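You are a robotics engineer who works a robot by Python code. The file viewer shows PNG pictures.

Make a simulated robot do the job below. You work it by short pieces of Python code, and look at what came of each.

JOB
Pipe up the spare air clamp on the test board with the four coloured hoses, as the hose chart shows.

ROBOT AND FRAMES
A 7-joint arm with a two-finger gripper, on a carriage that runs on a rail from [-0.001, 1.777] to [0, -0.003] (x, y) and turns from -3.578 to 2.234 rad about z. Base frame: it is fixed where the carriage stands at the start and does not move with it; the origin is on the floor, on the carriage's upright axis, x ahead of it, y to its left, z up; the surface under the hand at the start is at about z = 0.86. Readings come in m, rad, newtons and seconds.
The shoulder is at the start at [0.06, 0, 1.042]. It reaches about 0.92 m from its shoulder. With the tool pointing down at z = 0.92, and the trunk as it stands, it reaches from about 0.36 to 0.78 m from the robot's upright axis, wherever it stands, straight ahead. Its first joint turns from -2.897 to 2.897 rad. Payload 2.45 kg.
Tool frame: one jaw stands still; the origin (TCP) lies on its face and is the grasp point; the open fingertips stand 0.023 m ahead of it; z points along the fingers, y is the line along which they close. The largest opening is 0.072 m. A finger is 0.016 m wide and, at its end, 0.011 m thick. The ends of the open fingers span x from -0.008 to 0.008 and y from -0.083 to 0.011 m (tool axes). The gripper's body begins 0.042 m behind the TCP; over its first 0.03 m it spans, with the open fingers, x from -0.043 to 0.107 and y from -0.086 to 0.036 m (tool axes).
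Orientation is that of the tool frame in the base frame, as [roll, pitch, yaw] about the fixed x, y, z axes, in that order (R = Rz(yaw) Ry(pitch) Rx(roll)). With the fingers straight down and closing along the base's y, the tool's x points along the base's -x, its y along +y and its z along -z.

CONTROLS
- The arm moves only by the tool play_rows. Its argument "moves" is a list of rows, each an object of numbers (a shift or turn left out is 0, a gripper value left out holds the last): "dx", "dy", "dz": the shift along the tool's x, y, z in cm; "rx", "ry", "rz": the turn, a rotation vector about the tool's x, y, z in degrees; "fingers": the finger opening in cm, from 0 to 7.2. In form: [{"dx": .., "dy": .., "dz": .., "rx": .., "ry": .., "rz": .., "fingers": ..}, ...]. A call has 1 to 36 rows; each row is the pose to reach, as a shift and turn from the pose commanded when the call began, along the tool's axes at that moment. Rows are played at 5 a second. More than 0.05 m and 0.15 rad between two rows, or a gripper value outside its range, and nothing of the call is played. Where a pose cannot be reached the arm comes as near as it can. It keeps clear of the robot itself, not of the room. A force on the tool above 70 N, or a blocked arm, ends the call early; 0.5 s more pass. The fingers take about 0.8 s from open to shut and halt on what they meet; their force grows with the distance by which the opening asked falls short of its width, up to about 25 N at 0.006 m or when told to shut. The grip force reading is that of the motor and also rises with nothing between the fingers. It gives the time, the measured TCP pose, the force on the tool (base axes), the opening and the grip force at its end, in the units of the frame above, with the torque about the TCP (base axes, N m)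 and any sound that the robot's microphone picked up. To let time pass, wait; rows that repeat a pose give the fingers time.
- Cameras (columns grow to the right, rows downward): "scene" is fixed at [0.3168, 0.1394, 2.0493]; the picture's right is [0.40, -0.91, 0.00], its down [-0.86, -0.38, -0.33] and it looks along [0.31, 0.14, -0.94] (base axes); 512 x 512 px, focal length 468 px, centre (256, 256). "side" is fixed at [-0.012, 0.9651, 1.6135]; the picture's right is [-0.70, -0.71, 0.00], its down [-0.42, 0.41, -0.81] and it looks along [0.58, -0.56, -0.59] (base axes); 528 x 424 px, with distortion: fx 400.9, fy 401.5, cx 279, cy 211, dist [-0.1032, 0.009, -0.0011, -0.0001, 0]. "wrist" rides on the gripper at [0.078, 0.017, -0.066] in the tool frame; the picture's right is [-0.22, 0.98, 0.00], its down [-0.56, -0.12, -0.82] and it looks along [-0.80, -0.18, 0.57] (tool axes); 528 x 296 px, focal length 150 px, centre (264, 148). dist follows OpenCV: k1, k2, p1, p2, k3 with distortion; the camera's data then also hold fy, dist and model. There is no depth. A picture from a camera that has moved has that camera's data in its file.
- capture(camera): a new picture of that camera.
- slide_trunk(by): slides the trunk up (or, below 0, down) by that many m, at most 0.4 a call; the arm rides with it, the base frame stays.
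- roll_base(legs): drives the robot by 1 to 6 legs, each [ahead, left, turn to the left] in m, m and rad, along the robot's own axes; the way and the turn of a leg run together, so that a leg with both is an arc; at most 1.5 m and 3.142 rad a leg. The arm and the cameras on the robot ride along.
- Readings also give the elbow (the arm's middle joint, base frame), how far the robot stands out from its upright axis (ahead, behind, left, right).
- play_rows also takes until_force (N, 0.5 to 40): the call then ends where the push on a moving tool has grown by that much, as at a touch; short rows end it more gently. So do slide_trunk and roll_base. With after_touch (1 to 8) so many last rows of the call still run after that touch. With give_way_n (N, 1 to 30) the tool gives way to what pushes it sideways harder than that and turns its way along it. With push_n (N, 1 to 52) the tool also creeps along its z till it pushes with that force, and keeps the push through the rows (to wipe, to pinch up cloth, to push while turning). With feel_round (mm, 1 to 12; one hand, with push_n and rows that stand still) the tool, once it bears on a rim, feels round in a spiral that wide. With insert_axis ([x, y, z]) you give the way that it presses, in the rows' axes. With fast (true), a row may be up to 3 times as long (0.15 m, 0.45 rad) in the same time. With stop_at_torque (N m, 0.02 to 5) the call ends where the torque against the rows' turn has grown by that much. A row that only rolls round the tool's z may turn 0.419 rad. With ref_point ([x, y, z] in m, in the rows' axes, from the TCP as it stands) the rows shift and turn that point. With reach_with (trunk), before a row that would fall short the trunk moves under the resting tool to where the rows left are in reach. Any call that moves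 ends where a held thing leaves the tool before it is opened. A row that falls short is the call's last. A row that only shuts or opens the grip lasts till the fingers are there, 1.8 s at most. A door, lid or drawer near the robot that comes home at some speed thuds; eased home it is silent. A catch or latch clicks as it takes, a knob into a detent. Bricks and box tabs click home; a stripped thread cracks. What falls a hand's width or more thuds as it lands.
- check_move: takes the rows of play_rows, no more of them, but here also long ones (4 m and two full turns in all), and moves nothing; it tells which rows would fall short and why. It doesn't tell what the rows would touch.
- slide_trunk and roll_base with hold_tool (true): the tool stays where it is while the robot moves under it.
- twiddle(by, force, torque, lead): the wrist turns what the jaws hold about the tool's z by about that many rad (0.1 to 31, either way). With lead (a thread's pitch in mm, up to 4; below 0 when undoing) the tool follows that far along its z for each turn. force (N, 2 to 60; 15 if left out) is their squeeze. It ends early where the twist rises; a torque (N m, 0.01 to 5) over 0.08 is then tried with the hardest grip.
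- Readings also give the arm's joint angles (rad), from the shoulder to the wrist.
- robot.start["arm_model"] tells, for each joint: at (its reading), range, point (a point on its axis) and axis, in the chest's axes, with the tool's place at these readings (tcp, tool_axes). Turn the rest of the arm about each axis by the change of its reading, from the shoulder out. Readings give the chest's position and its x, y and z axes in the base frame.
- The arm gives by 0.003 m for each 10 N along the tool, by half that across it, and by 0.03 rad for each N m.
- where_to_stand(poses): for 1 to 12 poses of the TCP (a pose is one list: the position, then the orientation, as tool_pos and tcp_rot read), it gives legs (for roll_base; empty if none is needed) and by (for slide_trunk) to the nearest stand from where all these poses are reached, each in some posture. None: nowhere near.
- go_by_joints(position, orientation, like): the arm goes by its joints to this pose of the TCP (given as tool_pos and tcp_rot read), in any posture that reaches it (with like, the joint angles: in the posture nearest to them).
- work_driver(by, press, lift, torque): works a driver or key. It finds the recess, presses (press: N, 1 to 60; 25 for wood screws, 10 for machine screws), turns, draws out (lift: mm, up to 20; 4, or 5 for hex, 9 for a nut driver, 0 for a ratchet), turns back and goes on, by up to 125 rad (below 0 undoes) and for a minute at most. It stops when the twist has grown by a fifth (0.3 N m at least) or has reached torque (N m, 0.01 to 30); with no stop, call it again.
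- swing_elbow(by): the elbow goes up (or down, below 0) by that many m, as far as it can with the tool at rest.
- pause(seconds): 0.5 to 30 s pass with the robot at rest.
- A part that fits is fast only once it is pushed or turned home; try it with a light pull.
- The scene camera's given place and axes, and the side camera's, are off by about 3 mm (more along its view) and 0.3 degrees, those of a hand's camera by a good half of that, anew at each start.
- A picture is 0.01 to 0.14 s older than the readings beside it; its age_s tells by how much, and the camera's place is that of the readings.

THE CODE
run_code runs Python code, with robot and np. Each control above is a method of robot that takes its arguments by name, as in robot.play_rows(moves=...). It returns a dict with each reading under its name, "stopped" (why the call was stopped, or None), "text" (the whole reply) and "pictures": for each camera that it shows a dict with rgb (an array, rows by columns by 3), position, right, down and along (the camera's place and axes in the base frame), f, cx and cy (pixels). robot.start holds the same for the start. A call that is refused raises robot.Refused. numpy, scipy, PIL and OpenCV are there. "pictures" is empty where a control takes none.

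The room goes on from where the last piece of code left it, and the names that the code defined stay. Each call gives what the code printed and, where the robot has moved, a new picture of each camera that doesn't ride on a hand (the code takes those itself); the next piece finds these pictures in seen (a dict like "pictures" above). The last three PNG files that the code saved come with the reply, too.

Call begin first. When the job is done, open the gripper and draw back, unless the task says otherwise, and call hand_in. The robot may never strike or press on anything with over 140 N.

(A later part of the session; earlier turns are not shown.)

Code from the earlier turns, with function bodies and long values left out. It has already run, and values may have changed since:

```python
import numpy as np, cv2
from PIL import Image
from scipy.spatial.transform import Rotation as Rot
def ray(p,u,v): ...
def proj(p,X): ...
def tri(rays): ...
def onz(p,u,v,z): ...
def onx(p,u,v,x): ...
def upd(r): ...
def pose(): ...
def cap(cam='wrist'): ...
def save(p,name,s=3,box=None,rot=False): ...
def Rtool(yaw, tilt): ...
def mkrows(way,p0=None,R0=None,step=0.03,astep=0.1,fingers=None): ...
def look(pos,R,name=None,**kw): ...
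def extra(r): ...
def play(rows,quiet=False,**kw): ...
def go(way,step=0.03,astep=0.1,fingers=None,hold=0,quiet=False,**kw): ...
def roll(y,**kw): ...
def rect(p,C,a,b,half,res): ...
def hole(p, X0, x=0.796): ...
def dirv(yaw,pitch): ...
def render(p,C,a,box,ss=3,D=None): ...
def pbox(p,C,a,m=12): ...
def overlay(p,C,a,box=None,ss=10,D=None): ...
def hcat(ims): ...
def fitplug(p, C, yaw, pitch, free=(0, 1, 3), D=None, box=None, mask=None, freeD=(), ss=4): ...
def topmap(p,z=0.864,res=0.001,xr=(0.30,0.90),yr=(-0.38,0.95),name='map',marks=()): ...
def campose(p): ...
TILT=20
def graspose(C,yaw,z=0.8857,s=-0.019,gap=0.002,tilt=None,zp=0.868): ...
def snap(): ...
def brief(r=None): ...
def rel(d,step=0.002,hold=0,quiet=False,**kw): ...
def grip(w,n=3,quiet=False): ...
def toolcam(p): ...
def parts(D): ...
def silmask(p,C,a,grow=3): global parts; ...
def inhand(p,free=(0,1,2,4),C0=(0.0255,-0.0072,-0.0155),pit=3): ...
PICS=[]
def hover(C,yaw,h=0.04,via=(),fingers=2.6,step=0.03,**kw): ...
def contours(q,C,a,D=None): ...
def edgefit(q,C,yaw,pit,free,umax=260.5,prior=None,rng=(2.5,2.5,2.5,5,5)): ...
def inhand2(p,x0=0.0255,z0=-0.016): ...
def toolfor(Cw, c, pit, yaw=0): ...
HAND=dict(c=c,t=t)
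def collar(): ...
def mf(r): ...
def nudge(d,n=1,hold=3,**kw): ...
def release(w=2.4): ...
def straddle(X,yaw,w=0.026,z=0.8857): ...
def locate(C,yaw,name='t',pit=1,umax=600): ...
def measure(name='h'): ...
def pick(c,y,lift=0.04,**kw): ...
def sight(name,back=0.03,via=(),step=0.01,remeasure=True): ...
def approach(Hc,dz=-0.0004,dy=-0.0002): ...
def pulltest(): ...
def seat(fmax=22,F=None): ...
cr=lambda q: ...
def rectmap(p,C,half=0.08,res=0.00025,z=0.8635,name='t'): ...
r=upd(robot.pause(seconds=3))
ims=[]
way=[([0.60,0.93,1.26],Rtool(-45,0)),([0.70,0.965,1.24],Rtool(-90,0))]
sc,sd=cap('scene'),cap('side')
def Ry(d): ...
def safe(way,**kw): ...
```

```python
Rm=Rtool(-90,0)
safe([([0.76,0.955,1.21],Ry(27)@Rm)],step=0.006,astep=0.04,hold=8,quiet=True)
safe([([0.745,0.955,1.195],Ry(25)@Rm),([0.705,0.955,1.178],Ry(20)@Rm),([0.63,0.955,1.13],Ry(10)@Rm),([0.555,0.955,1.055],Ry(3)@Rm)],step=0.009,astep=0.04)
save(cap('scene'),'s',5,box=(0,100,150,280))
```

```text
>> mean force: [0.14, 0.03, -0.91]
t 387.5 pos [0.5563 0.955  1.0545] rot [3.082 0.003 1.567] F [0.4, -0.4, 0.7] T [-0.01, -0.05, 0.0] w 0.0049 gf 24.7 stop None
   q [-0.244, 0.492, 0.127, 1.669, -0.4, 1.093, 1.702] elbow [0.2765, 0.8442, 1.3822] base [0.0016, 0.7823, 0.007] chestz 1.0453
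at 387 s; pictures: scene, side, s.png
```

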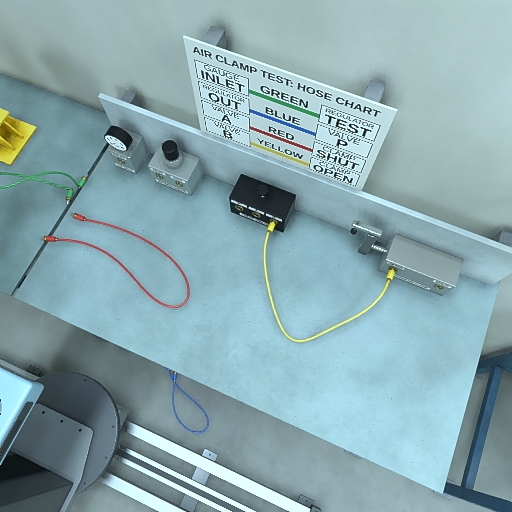

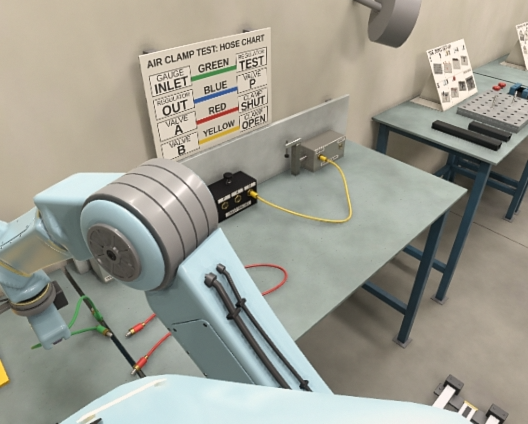

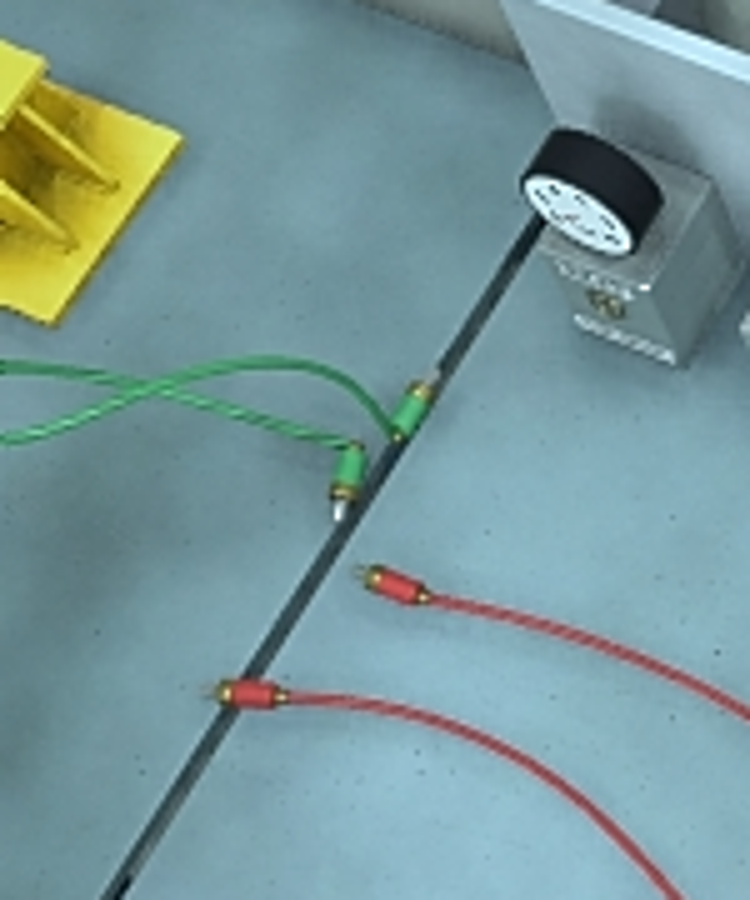

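```python
for i,q in enumerate(PICS[-8:]): print(len(PICS)-8+i,q['tp'],q['along'])
q=[q for q in PICS if q['tp'][1]>0.79 and q['tp'][2]>0.93][0]
save(q,'a1',8,box=(170,110,350,200))
save(snap(),'a2',2)
```

```text
9 [0.6763 0.3256 0.9308] [ 0.212   0.9403 -0.2664]
10 [0.6768 0.3249 0.8843] [ 0.1643  0.9498 -0.2662]
11 [0.6759 0.323  0.9234] [ 0.1645  0.9501 -0.2649]
12 [0.7103 0.3103 0.946 ] [ 0.948  -0.1812 -0.2617]
13 [0.741  0.3172 0.9241] [ 0.933  -0.1779 -0.3128]
14 [0.5067 0.8033 0.9315] [ 0.2102  0.9408 -0.2658]
15 [0.5106 0.7991 0.8853] [ 0.2433  0.9329 -0.2655]
16 [0.5111 0.7991 0.9256] [ 0.2439  0.9329 -0.265 ]
at 388 s; pictures: a1.png, a2.png
```

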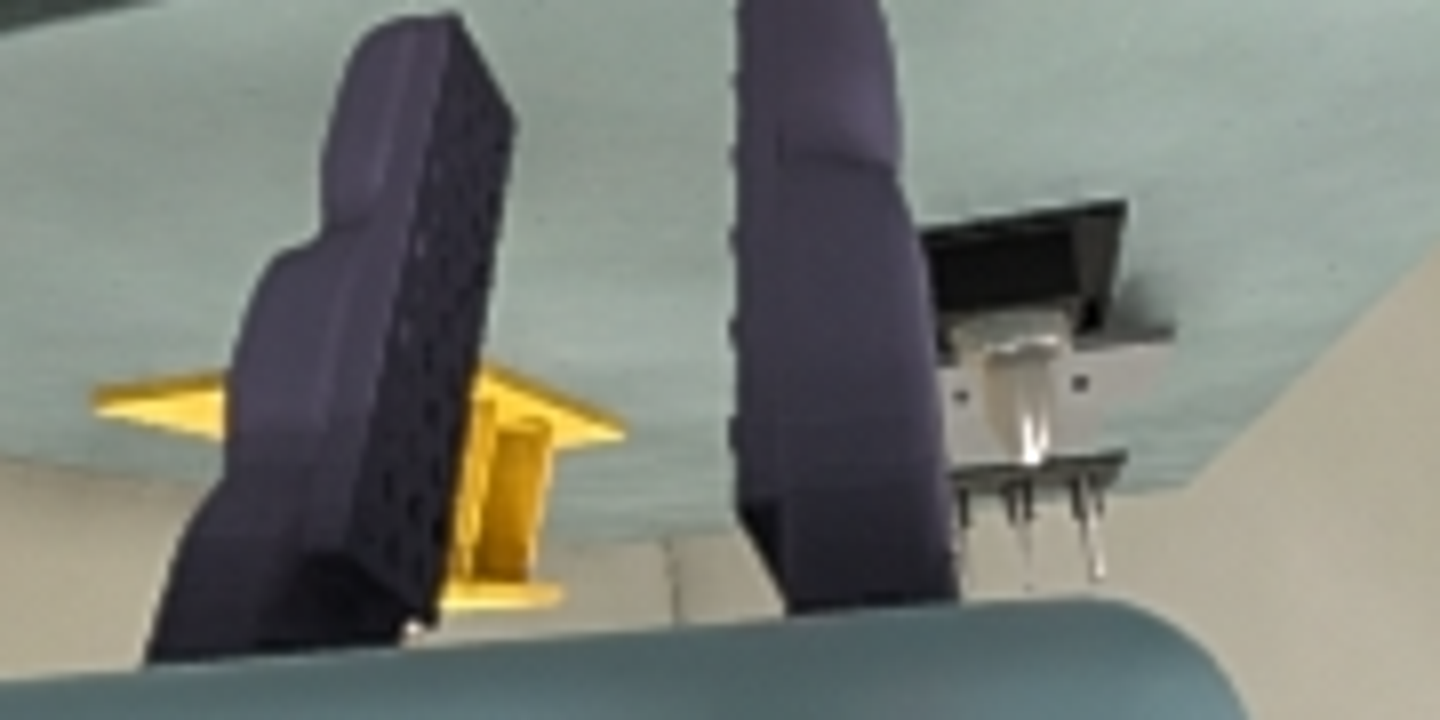

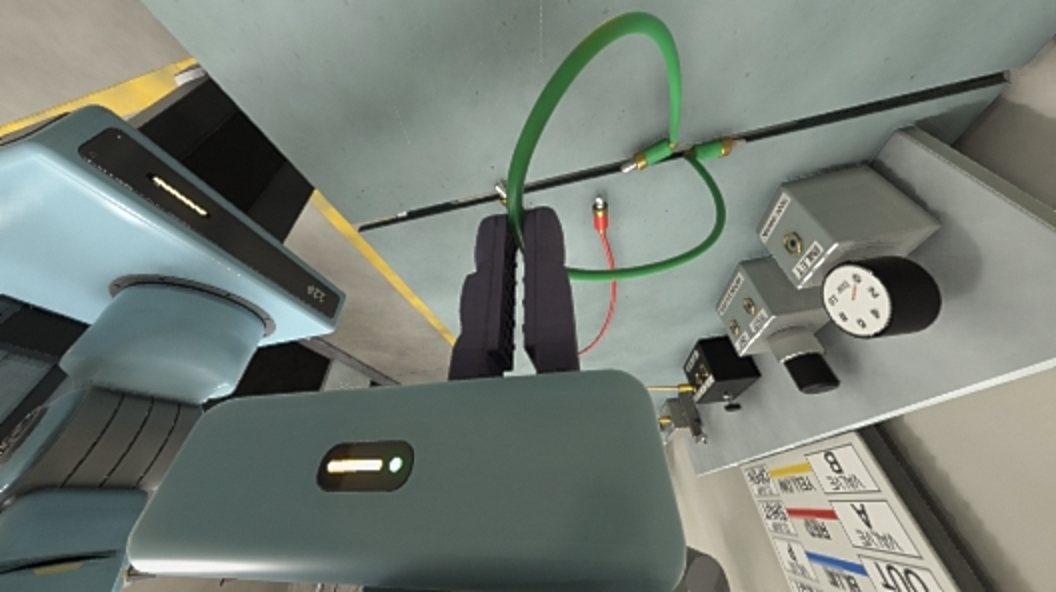

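```python
f=lambda u,v:(170+u/8,110+v/8)
print('plate corner',onz(q,*f(1128,200),0.86),'far',onz(q,*f(1105,330),0.87))
o,d=ray(q,*f(1035,465));print('cyl top at y=1.08',o+d*(1.08-o[1])/d[1])
safe([([0.50,0.945,0.99],Rm),([0.47,0.94,0.945],Rm)],step=0.007,astep=0.04,hold=2)
save(cap('scene'),'s',5,box=(0,130,150,290));save(snap(),'a2',2)
```

```text
plate corner [0.4513 1.0351 0.86  ] far [0.4545 1.1511 0.87  ]
cyl top at y=1.08 [0.4859 1.08   0.9241]
t 392.5 pos [0.4703 0.9419 0.9462] rot [-3.131  0.001  1.57 ] F [-0.4, -1.2, -0.2] T [0.01, -0.03, -0.02] w 0.0049 gf 25.3 stop None
   q [-0.269, 0.515, 0.115, 2.051, -0.274, 0.684, 1.85] elbow [0.2827, 0.8525, 1.3797] base [0.0016, 0.7823, 0.007] chestz 1.0453
   >> mean force: [0.0, -0.09, -0.42]
at 393 s; pictures: scene, side, s.png, a2.png
```

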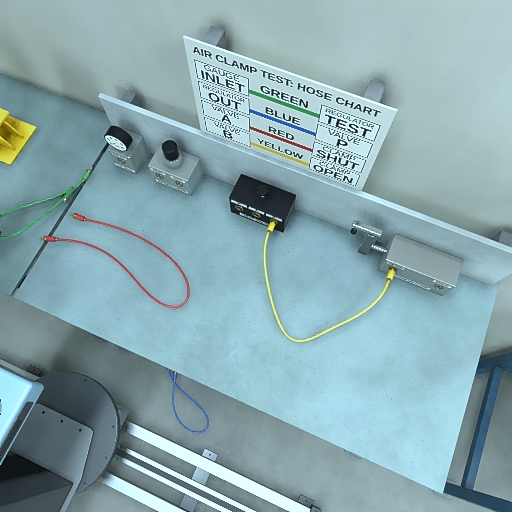

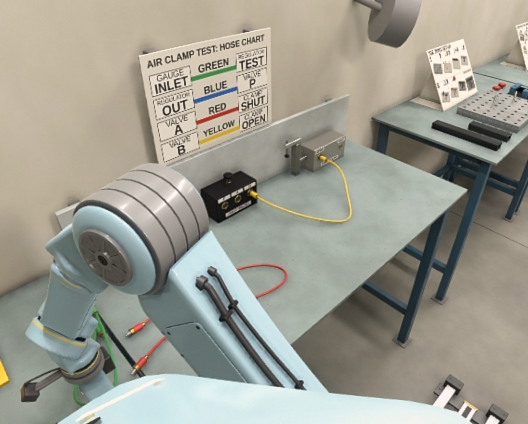

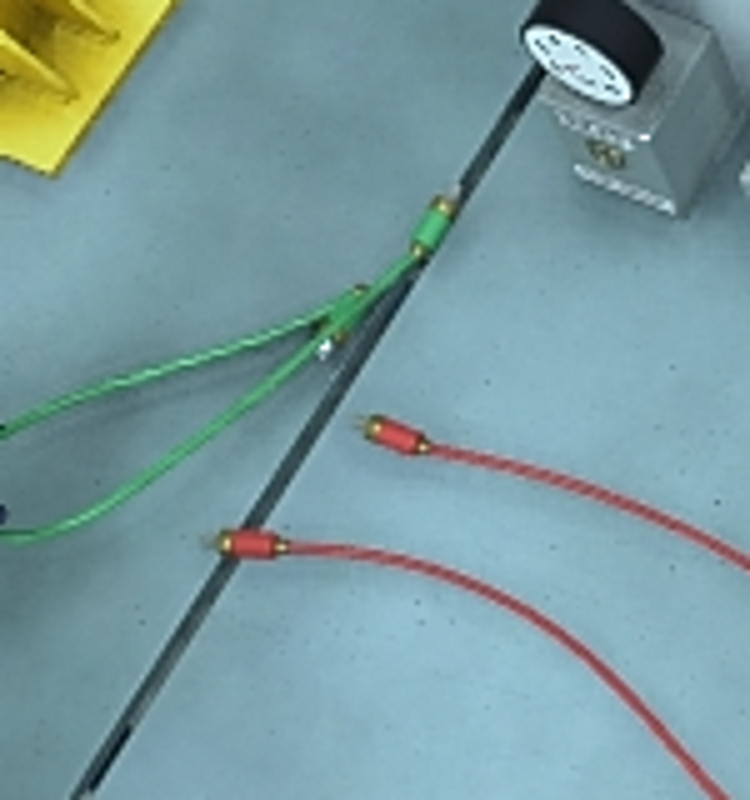

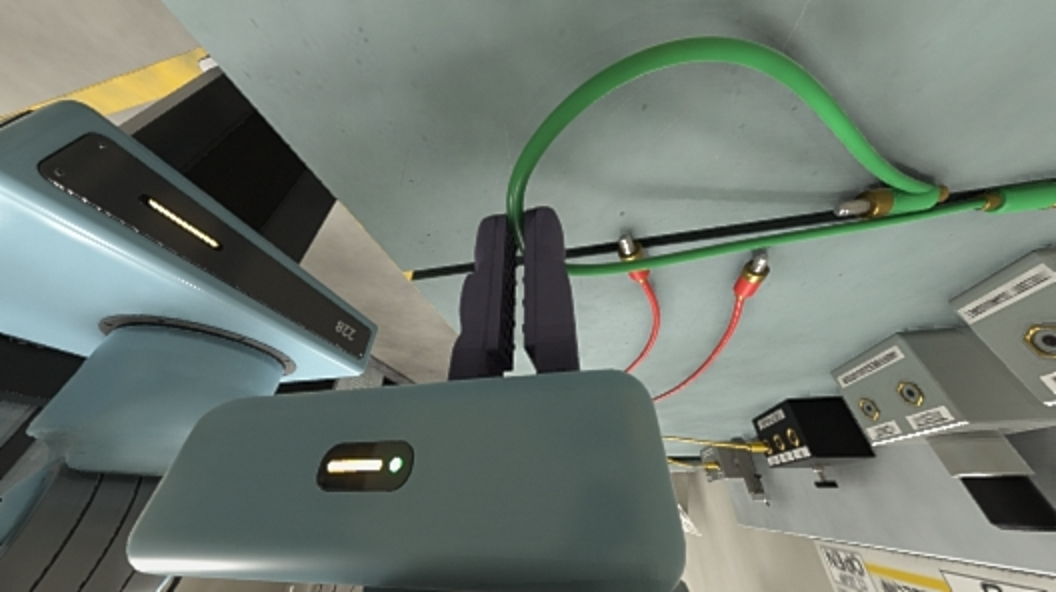

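```python
Rm=Rtool(-102,0)
safe([([0.462,0.94,0.895],Rm)],step=0.005,astep=0.04,hold=1,quiet=True)
rel([0,0,-0.012],step=0.001,until_force=2.5,quiet=True)
grip(1.8,n=8,quiet=True)
rel([0.003,0,0.001],hold=4,quiet=True)
save(snap(),'a1',2)
rel([0,0,0.14],step=0.012,quiet=True)
safe([([0.50,0.85,1.03],Rtool(-20,10)),([0.56,0.78,1.02],Rtool(50,TILT))],astep=0.12,quiet=True)
roll(0.55)
topmap(cap('scene'),yr=(-0.2,1.2))
```

```text
>> mean force: [0.01, 0.1, 0.13]
   >> mean force: [-0.25, -0.09, -0.1]
t 411.1 pos [0.5605 0.5469 1.02  ] rot [ 3.139  0.348 -2.269] F [0.3, -0.1, 0.3] T [-0.01, -0.02, -0.03] w 0.0179 gf 0.0 stop None
   q [0.738, 0.588, 0.862, 1.918, -0.476, 0.7, -0.836] elbow [0.2616, 0.408, 1.3682] base [0.0013, 0.5484, 0.009] chestz 1.0442
at 411 s; pictures: scene, side, a1.png, map.png
```

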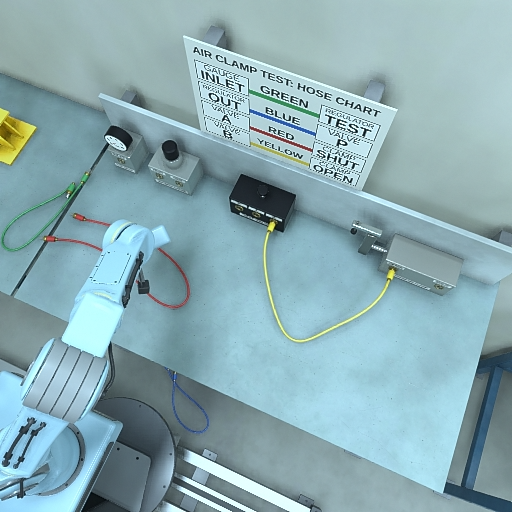

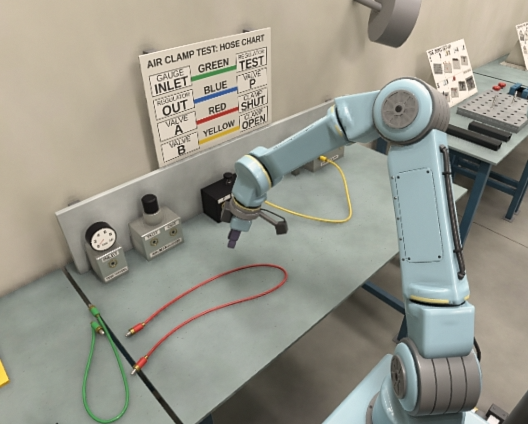

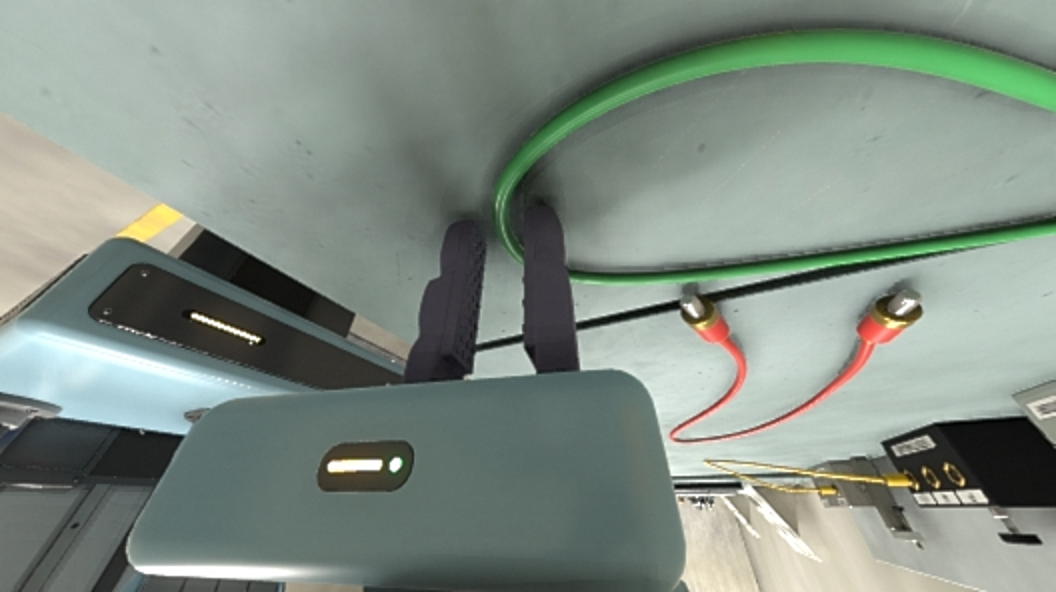

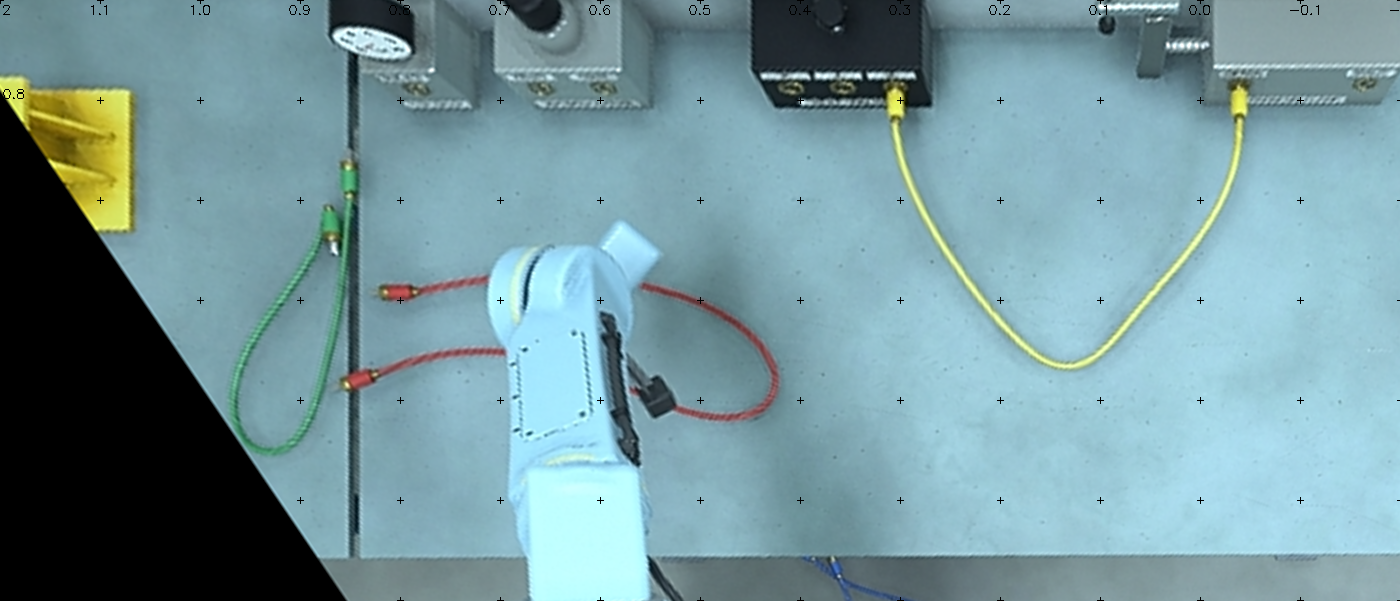

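```python
hover([0.612,0.821],90,h=0.045)
c,y=locate([0.612,0.821],90)
```

```text
t 413.3 pos [0.6027 0.7969 0.9323] rot [-3.142  0.346 -1.571] F [0.4, 0.1, 0.6] T [-0.01, -0.03, 0.01] w 0.026 gf 0.1 stop None
   q [0.159, 0.953, 0.822, 1.557, -0.707, 0.86, -1.089] elbow [0.4059, 0.5242, 1.2591] base [0.0013, 0.5486, 0.009] chestz 1.0443
plug [0.6124 0.8164 0.8685] 92.0 -11.61
at 413 s; pictures: scene, side, t.png
```

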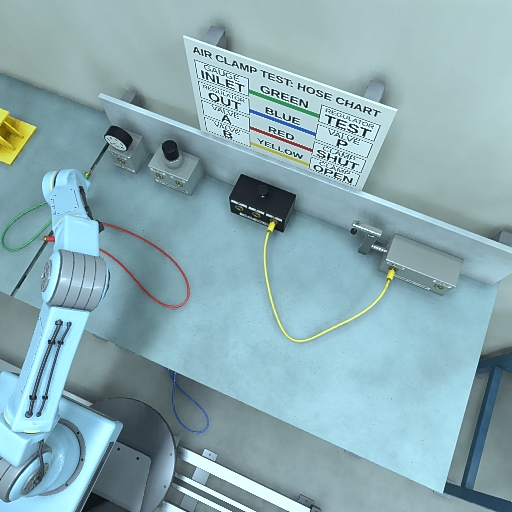

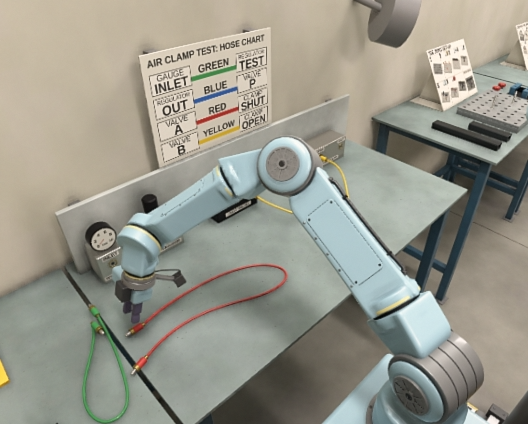

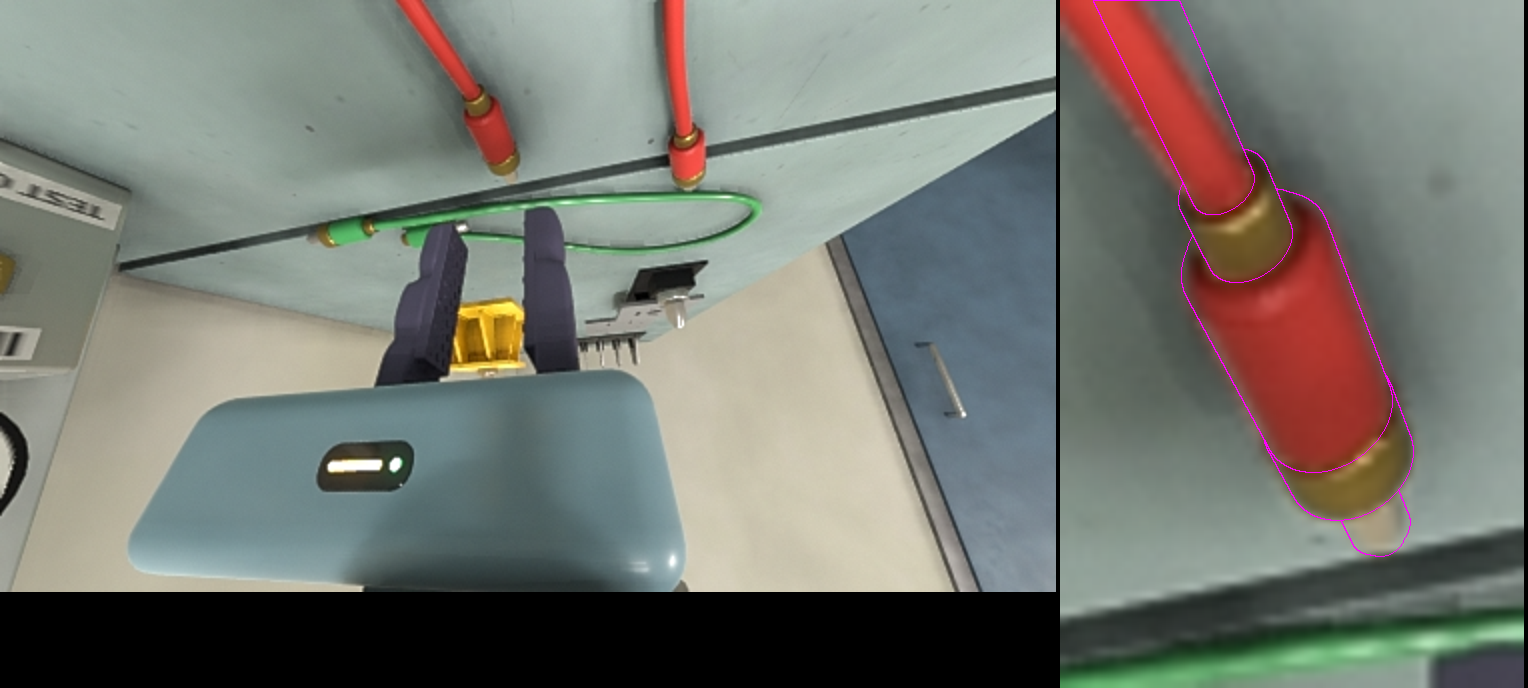

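```python
if pick(c,y,lift=0.025):
    safe([([0.605,0.68,0.92],Rtool(90,TILT)),([0.66,0.56,1.0],Rtool(60,TILT))],step=0.01,astep=0.06,hold=1)
    topmap(cap('scene'),yr=(-0.2,1.2))
```

```text
t 417.6 pos [0.6051 0.7906 0.8851] rot [-3.141  0.349 -1.535] F [0.1, -0.5, 0.0] T [-0.02, 0.0, -0.03] w 0.026 gf 0.0 stop stopped in row 10: the force on the tool changed by as much as was asked; the commanded pose now lies on the row's line, as far along as the tool got
   q [0.154, 1.03, 0.789, 1.562, -0.728, 0.789, -1.107] elbow [0.4232, 0.5243, 1.2288] base [0.0013, 0.5486, 0.009] chestz 1.0443
   >> stopped in row 10: the force on the tool changed by as much as was asked; the commanded pose now lies on the row's line, as far along as the tool got
down at [0.6044 0.7912 0.8845]
   >> mean force: [0.14, -0.49, 0.18]
width 0.0136
inhand [ 0.0259 -0.0069 -0.0167] -0.5 -6.7 w 0.0136
t 426.1 pos [0.6609 0.5592 1.0005] rot [ 3.139  0.352 -2.096] F [-1.4, -0.8, 0.5] T [0.03, 0.03, 0.01] w 0.0136 gf 25.3 stop None
   q [0.541, 0.82, 0.77, 1.515, -0.567, 0.939, -1.093] elbow [0.3434, 0.4117, 1.301] base [0.0013, 0.5486, 0.009] chestz 1.0443
at 426 s; pictures: scene, side, h.png, map.png
```

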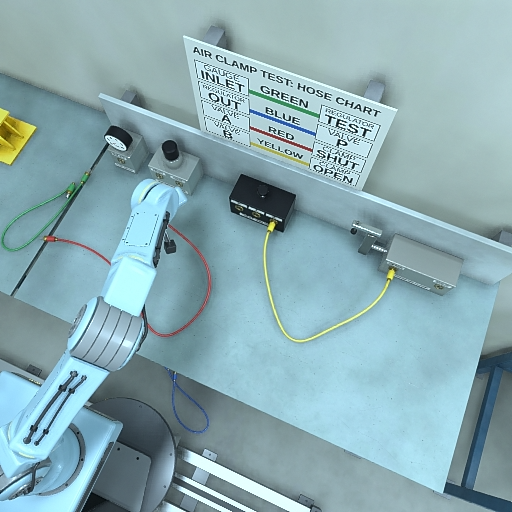

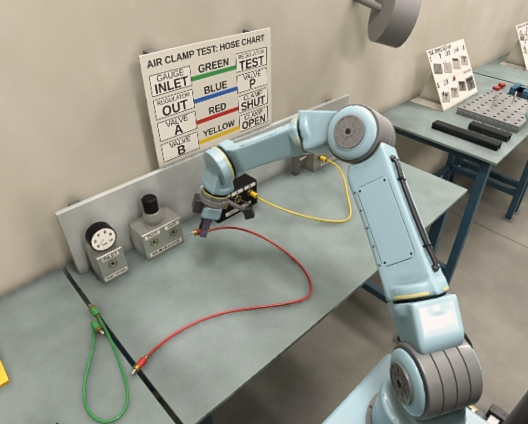

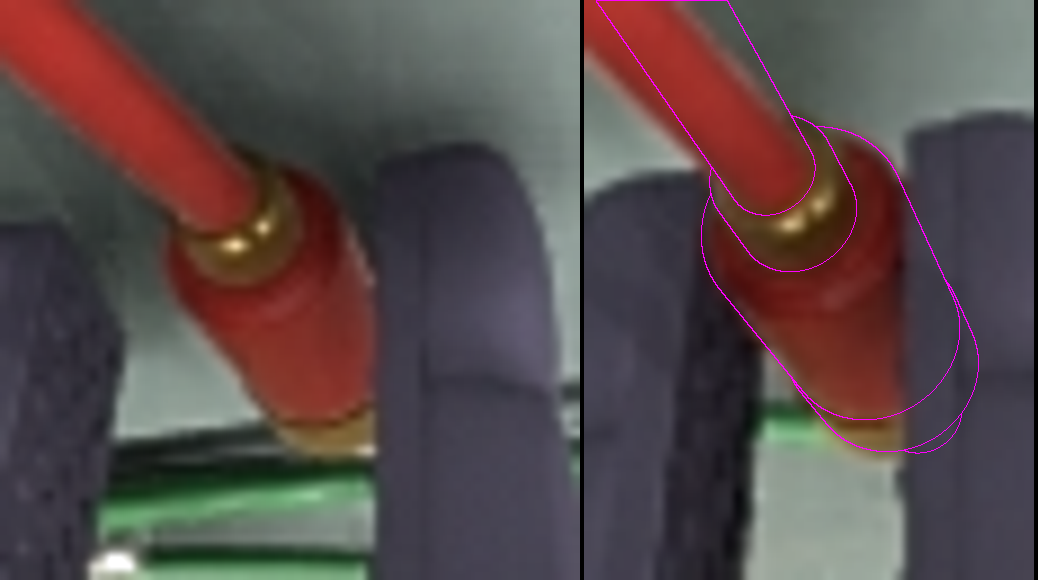

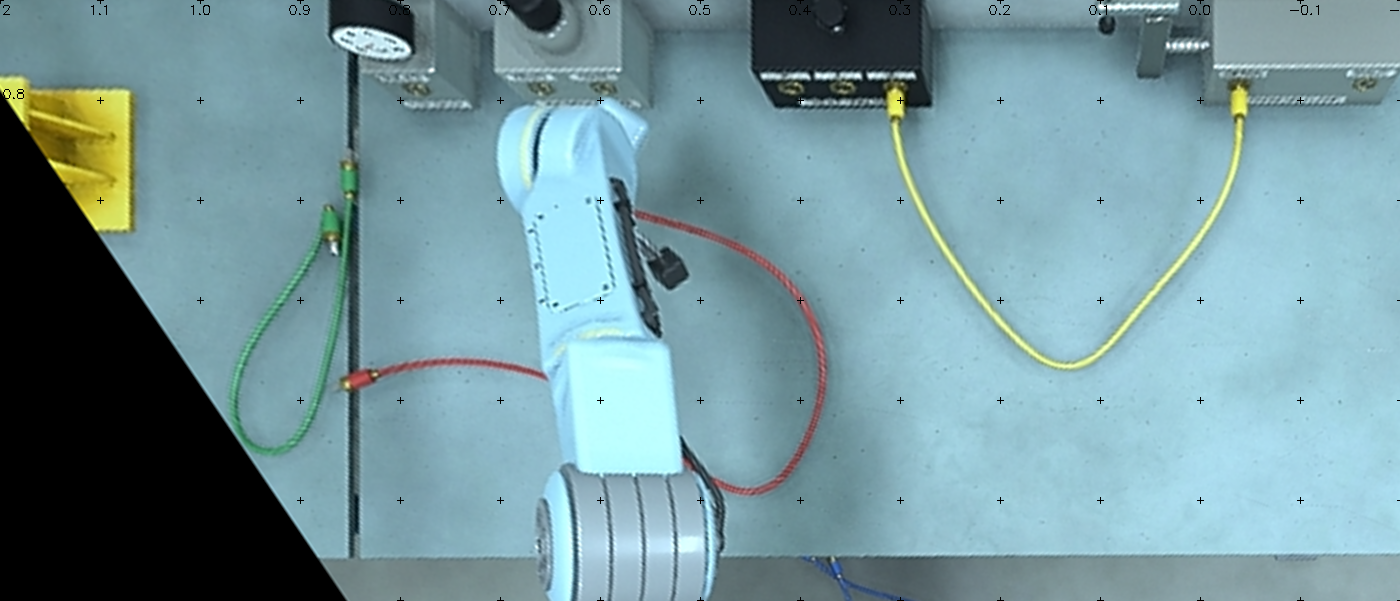

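```python
safe([([0.71,0.45,1.06],Rtool(25,TILT)),([0.715,0.33,1.07],Rtool(0,TILT))],step=0.012,astep=0.06,hold=1)
roll(0.33)
topmap(cap('scene'),yr=(-0.35,1.05))
```

```text
t 431.5 pos [0.7159 0.3293 1.0707] rot [3.141 0.351 3.142] F [0.6, 0.1, -0.7] T [0.01, -0.01, 0.0] w 0.0136 gf 25.1 stop None
   q [0.56, 0.81, 0.407, 1.107, -0.522, 1.098, -0.508] elbow [0.3367, 0.3951, 1.297] base [0.0013, 0.5486, 0.009] chestz 1.0439
t 433.5 pos [0.715  0.1129 1.0704] rot [ 3.141  0.35  -3.138] F [1.1, 0.3, 0.5] T [-0.01, -0.02, -0.04] w 0.0136 gf 25.1 stop None
   q [0.56, 0.81, 0.407, 1.107, -0.524, 1.096, -0.508] elbow [0.3368, 0.1791, 1.2967] base [0.0, 0.3355, 0.009] chestz 1.0434
at 433 s; pictures: scene, side, map.png
```

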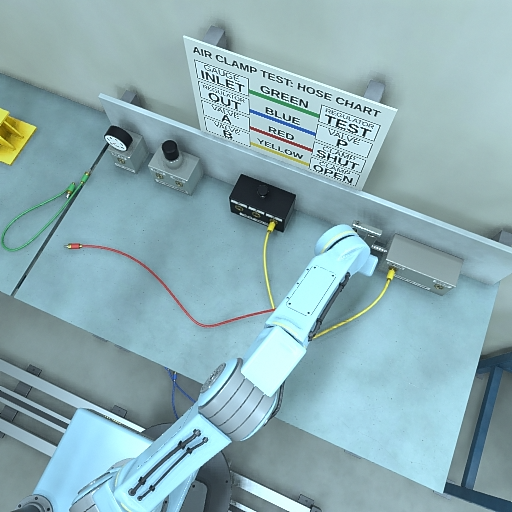

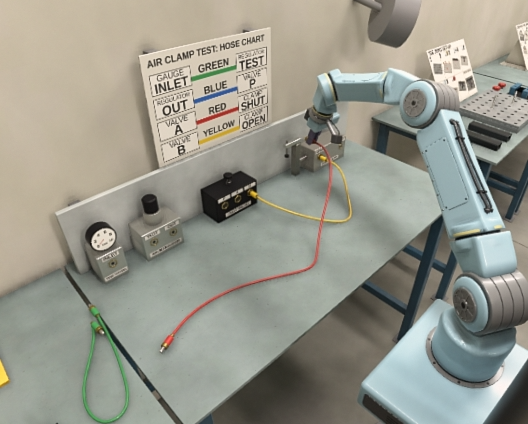

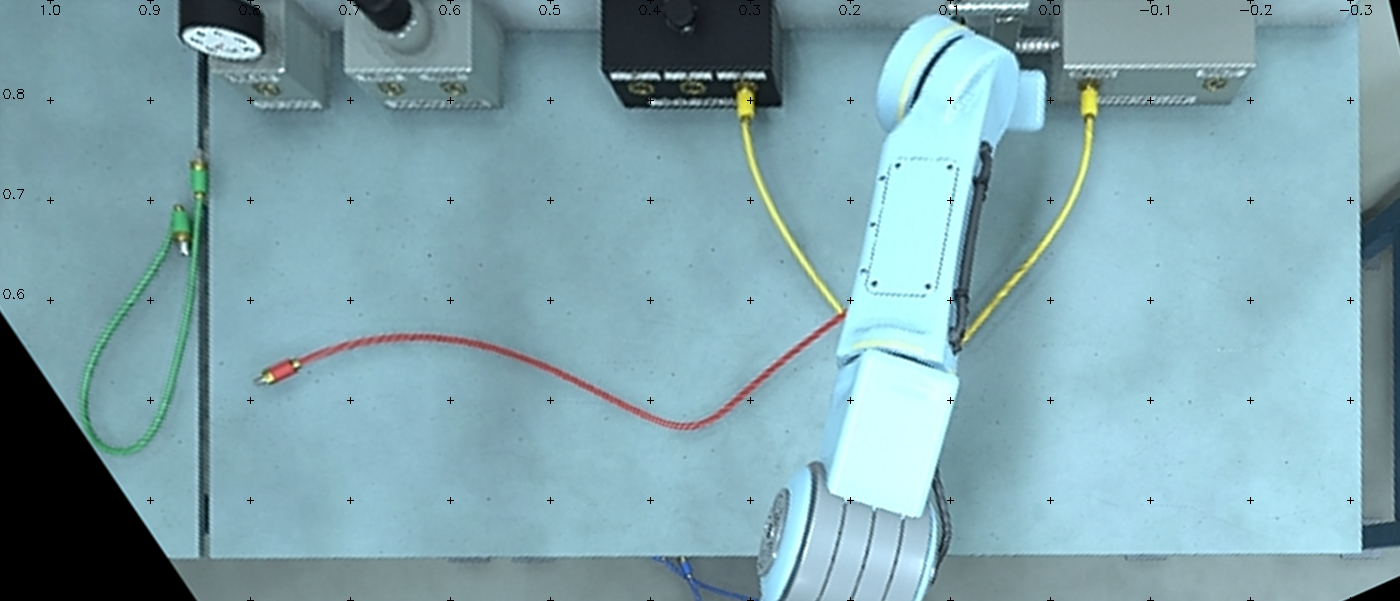

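```python
safe([([0.60,0.10,1.03],Rtool(-15,TILT))],step=0.012,astep=0.06,quiet=True)
roll(0.12)
safe([([0.60,-0.14,0.97],Rtool(-15,TILT)),([0.70,-0.14,0.955],Rtool(0,TILT))],step=0.01,astep=0.06,quiet=True)
roll(0.0,hold_tool=True)
Hc=sight('SHUT')
topmap(cap('scene'),yr=(-0.35,1.05))
```

```text
t 439.6 pos [ 0.5999 -0.1102  1.0287] rot [3.14  0.349 2.877] F [0.7, 0.9, -0.1] T [-0.01, 0.03, -0.03] w 0.0136 gf 24.5 stop None
   q [0.646, 0.574, 0.312, 1.674, -0.391, 0.672, -0.148] elbow [0.2679, -0.0172, 1.3652] base [0.0007, 0.1222, 0.007] chestz 1.0437
t 447.0 pos [ 0.7007 -0.1403  0.9542] rot [3.141 0.351 3.137] F [-0.8, 0.5, -1.3] T [-0.02, -0.01, 0.01] w 0.0136 gf 25.6 stop None
   q [0.433, 0.819, 0.314, 1.452, -0.44, 0.654, -0.204] elbow [0.3585, -0.1206, 1.2946] base [0.0034, 0.0005, 0.009] chestz 1.0421
inhand [ 0.0262 -0.0072 -0.0165] 0.4 -5.9 w 0.0136
   >> mean force: [0.26, 0.25, -0.42]
port [ 0.796  -0.1518  0.9155] 0.03 vs [ 0.796  -0.1515  0.916 ]
at 449 s; pictures: scene, side, g.png, map.png
```

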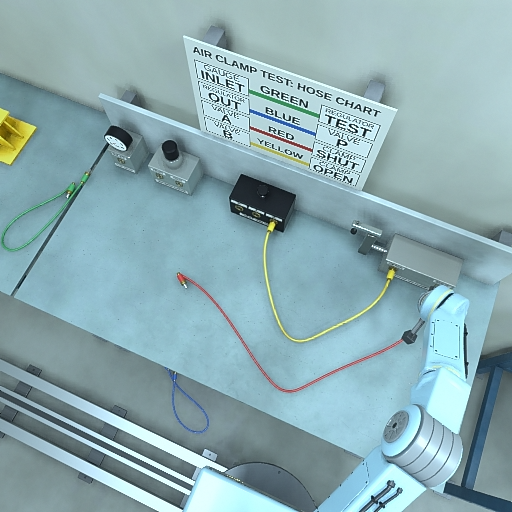

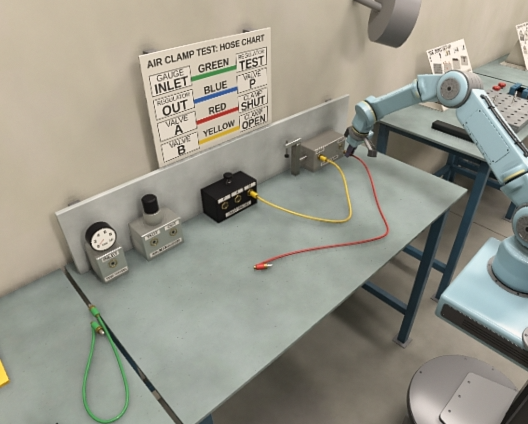

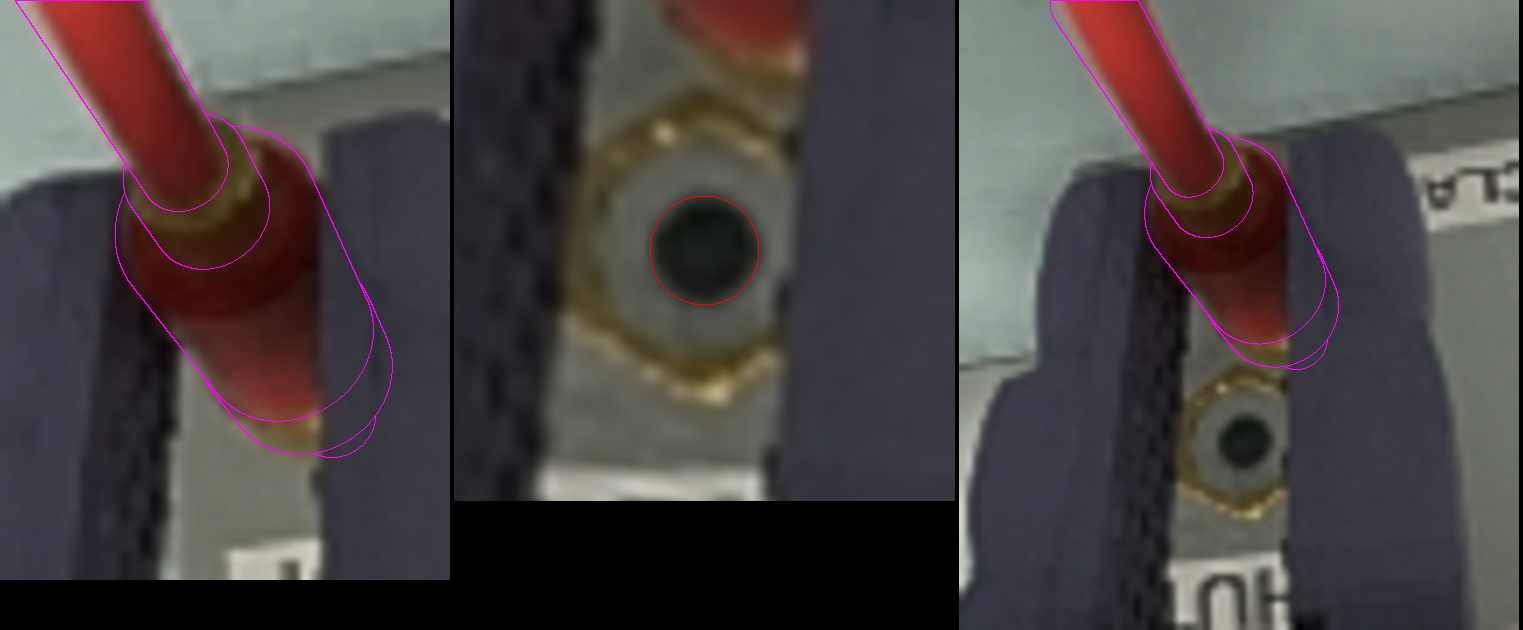

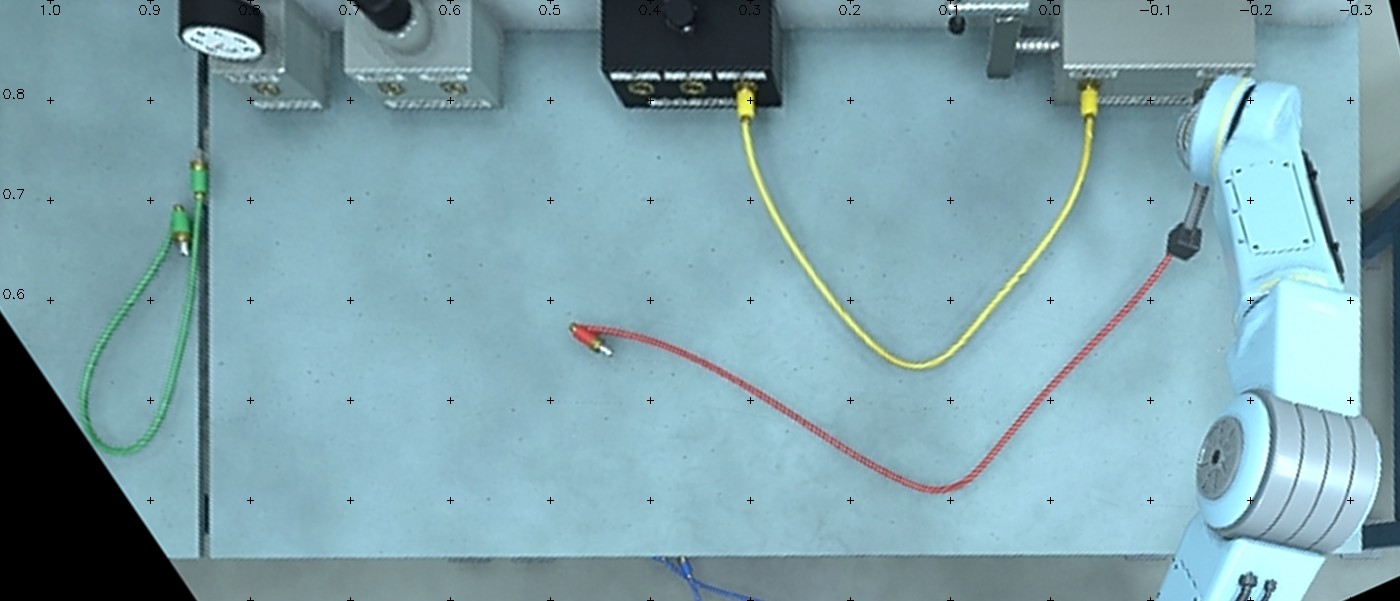

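```python
def approach(Hc,dz=-0.0003,dy=-0.0005):
    tgt=Hc+[-0.020,dy,dz]
    P,R=toolfor(tgt+[-0.003,0,0],HAND['c'],HAND['t'])
    go((P,R),step=0.004,hold=2,quiet=True)
    snap();e=tgt-collar();print('pre collar',collar(),'port',Hc)
    P,R=pose();P1=P+[e[0],0.6*e[1],0.6*e[2]]
    rows=mkrows([(P1,R),(P1+[0.02,0,0],R)],step=0.001)
    r=upd(robot.play_rows(moves=rows,until_force=4));snap()
    print('touch collar',collar(),'F',r['force'],r['stopped'] and r['stopped'][:20],[l for l in r['text'].split('\n') if 'heard' in l])
    return collar()[0]>0.783
if approach(Hc):
    if seat(): print('snapped');pulltest()
save(snap(),'a1',6,box=(190,70,330,190))
```

```text
>> mean force: [0.14, 0.09, -0.6]
pre collar [ 0.7727 -0.1521  0.9162] port [ 0.796  -0.1518  0.9155]
touch collar [ 0.7872 -0.1525  0.9144] F [0.6, -0.8, 0.3] stopped in row 18: t []
collar [ 0.7877 -0.1526  0.9149] F [-2.9  -0.86  0.63] T [-0.06, 0.03, -0.09] w 0.0136 []
collar [ 0.7885 -0.1527  0.9153] F [-4.48 -1.63  0.53] T [-0.06, 0.04, -0.1] w 0.0136 []
collar [ 0.7892 -0.1534  0.9152] F [-4.22 -0.43  0.04] T [0.01, 0.04, -0.06] w 0.0136 []
collar [ 0.79   -0.1534  0.9151] F [-5.85 -0.27 -0.27] T [0.02, 0.09, -0.03] w 0.0136 []
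collar [ 0.7906 -0.1528  0.9148] F [-8.66 -1.    0.34] T [0.02, 0.12, -0.1] w 0.0136 []
collar [ 0.7921 -0.152   0.9148] F [-11.72   0.1    0.04] T [-0.02, 0.17, -0.14] w 0.0136 []
collar [ 0.7925 -0.1528  0.9148] F [-14.82   0.41  -0.12] T [0.02, 0.25, -0.12] w 0.0136 []
collar [ 0.7928 -0.1528  0.9148] F [-16.26   0.33   1.42] T [0.0, 0.25, -0.06] w 0.0136 []
collar [ 0.7949 -0.1523  0.9146] F [-11.55   0.14   0.6 ] T [-0.03, 0.17, -0.1] w 0.0136 ['heard: snap']
collar [ 0.7964 -0.153   0.9144] F [-12.17   0.17   0.75] T [-0.01, 0.16, -0.08] w 0.0136 []
collar [ 0.7965 -0.152   0.915 ] F [-16.05   0.26   0.55] T [0.04, 0.3, -0.13] w 0.0136 []
snapped
collar [ 0.797  -0.1527  0.9145] F [-2.69 -1.16 -0.29] T [-0.05, 0.14, -0.1] w 0.0136 []
collar [ 0.7965 -0.1528  0.9149] F [-0.18 -1.19 -0.31] T [-0.04, 0.07, -0.05] w 0.0136 []
collar [ 0.7964 -0.1531  0.9148] F [ 4.23 -1.41 -0.13] T [-0.03, 0.0, -0.06] w 0.0136 []
collar [ 0.7963 -0.1526  0.9148] F [-3.06 -0.98  0.07] T [-0.01, 0.01, -0.07] w 0.0136 []
HOLDS
at 469 s; pictures: scene, side, a1.png
```

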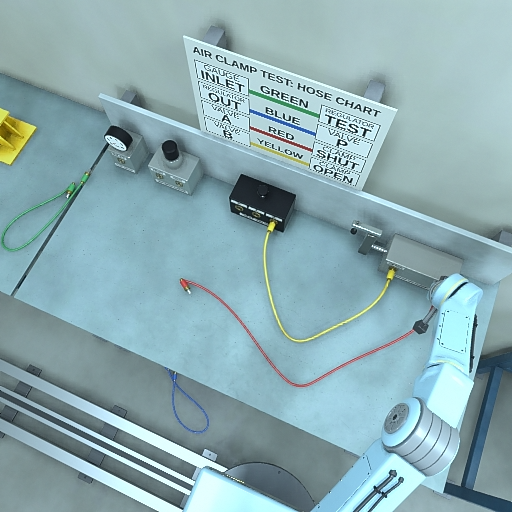

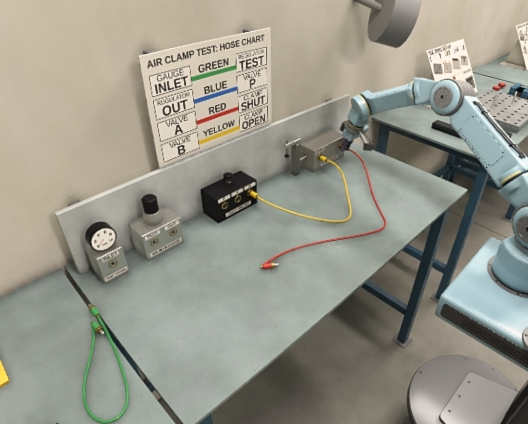

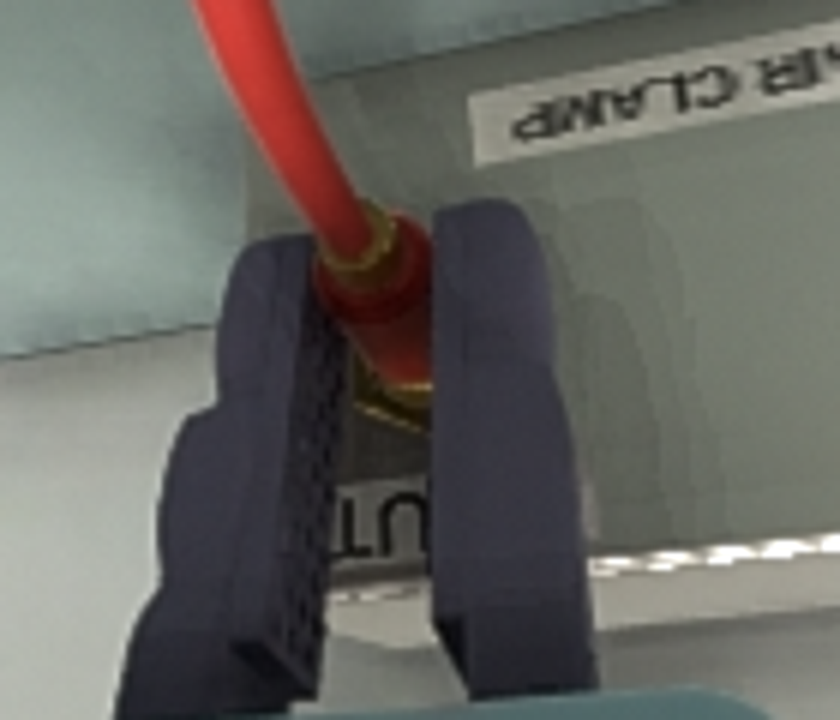

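```python
release()
safe(([0.60,-0.03,1.02],Rtool(20,10)),quiet=True)
roll(0.45)
safe(([0.50,0.47,1.0],Rtool(30,5)),quiet=True)
upd(robot.pause(seconds=2))
p1=snap();save(p1,'a1',2);rectmap(p1,[0.555,0.45],half=0.09)
```

```text
>> mean force: [-0.36, 0.05, -0.01]
t 473.0 pos [ 0.726  -0.144   0.9749] rot [ 3.138  0.341 -3.138] F [-0.5, 0.0, 0.6] T [0.01, 0.01, 0.0] w 0.0236 gf 0.1 stop None
   q [0.408, 0.859, 0.307, 1.293, -0.445, 0.803, -0.29] elbow [0.3709, -0.1181, 1.2809] base [0.0034, 0.0004, 0.009] chestz 1.0446
t 477.3 pos [0.5987 0.4184 1.0189] rot [-3.138  0.172 -2.791] F [-0.2, 0.5, -0.1] T [0.01, 0.0, 0.0] w 0.0236 gf 0.1 stop None
   q [0.38, 0.56, 0.421, 1.733, -0.463, 0.86, -0.442] elbow [0.2926, 0.3771, 1.3688] base [-0.005, 0.4496, 0.011] chestz 1.0431
at 480 s; pictures: scene, side, a1.png, t.png
```

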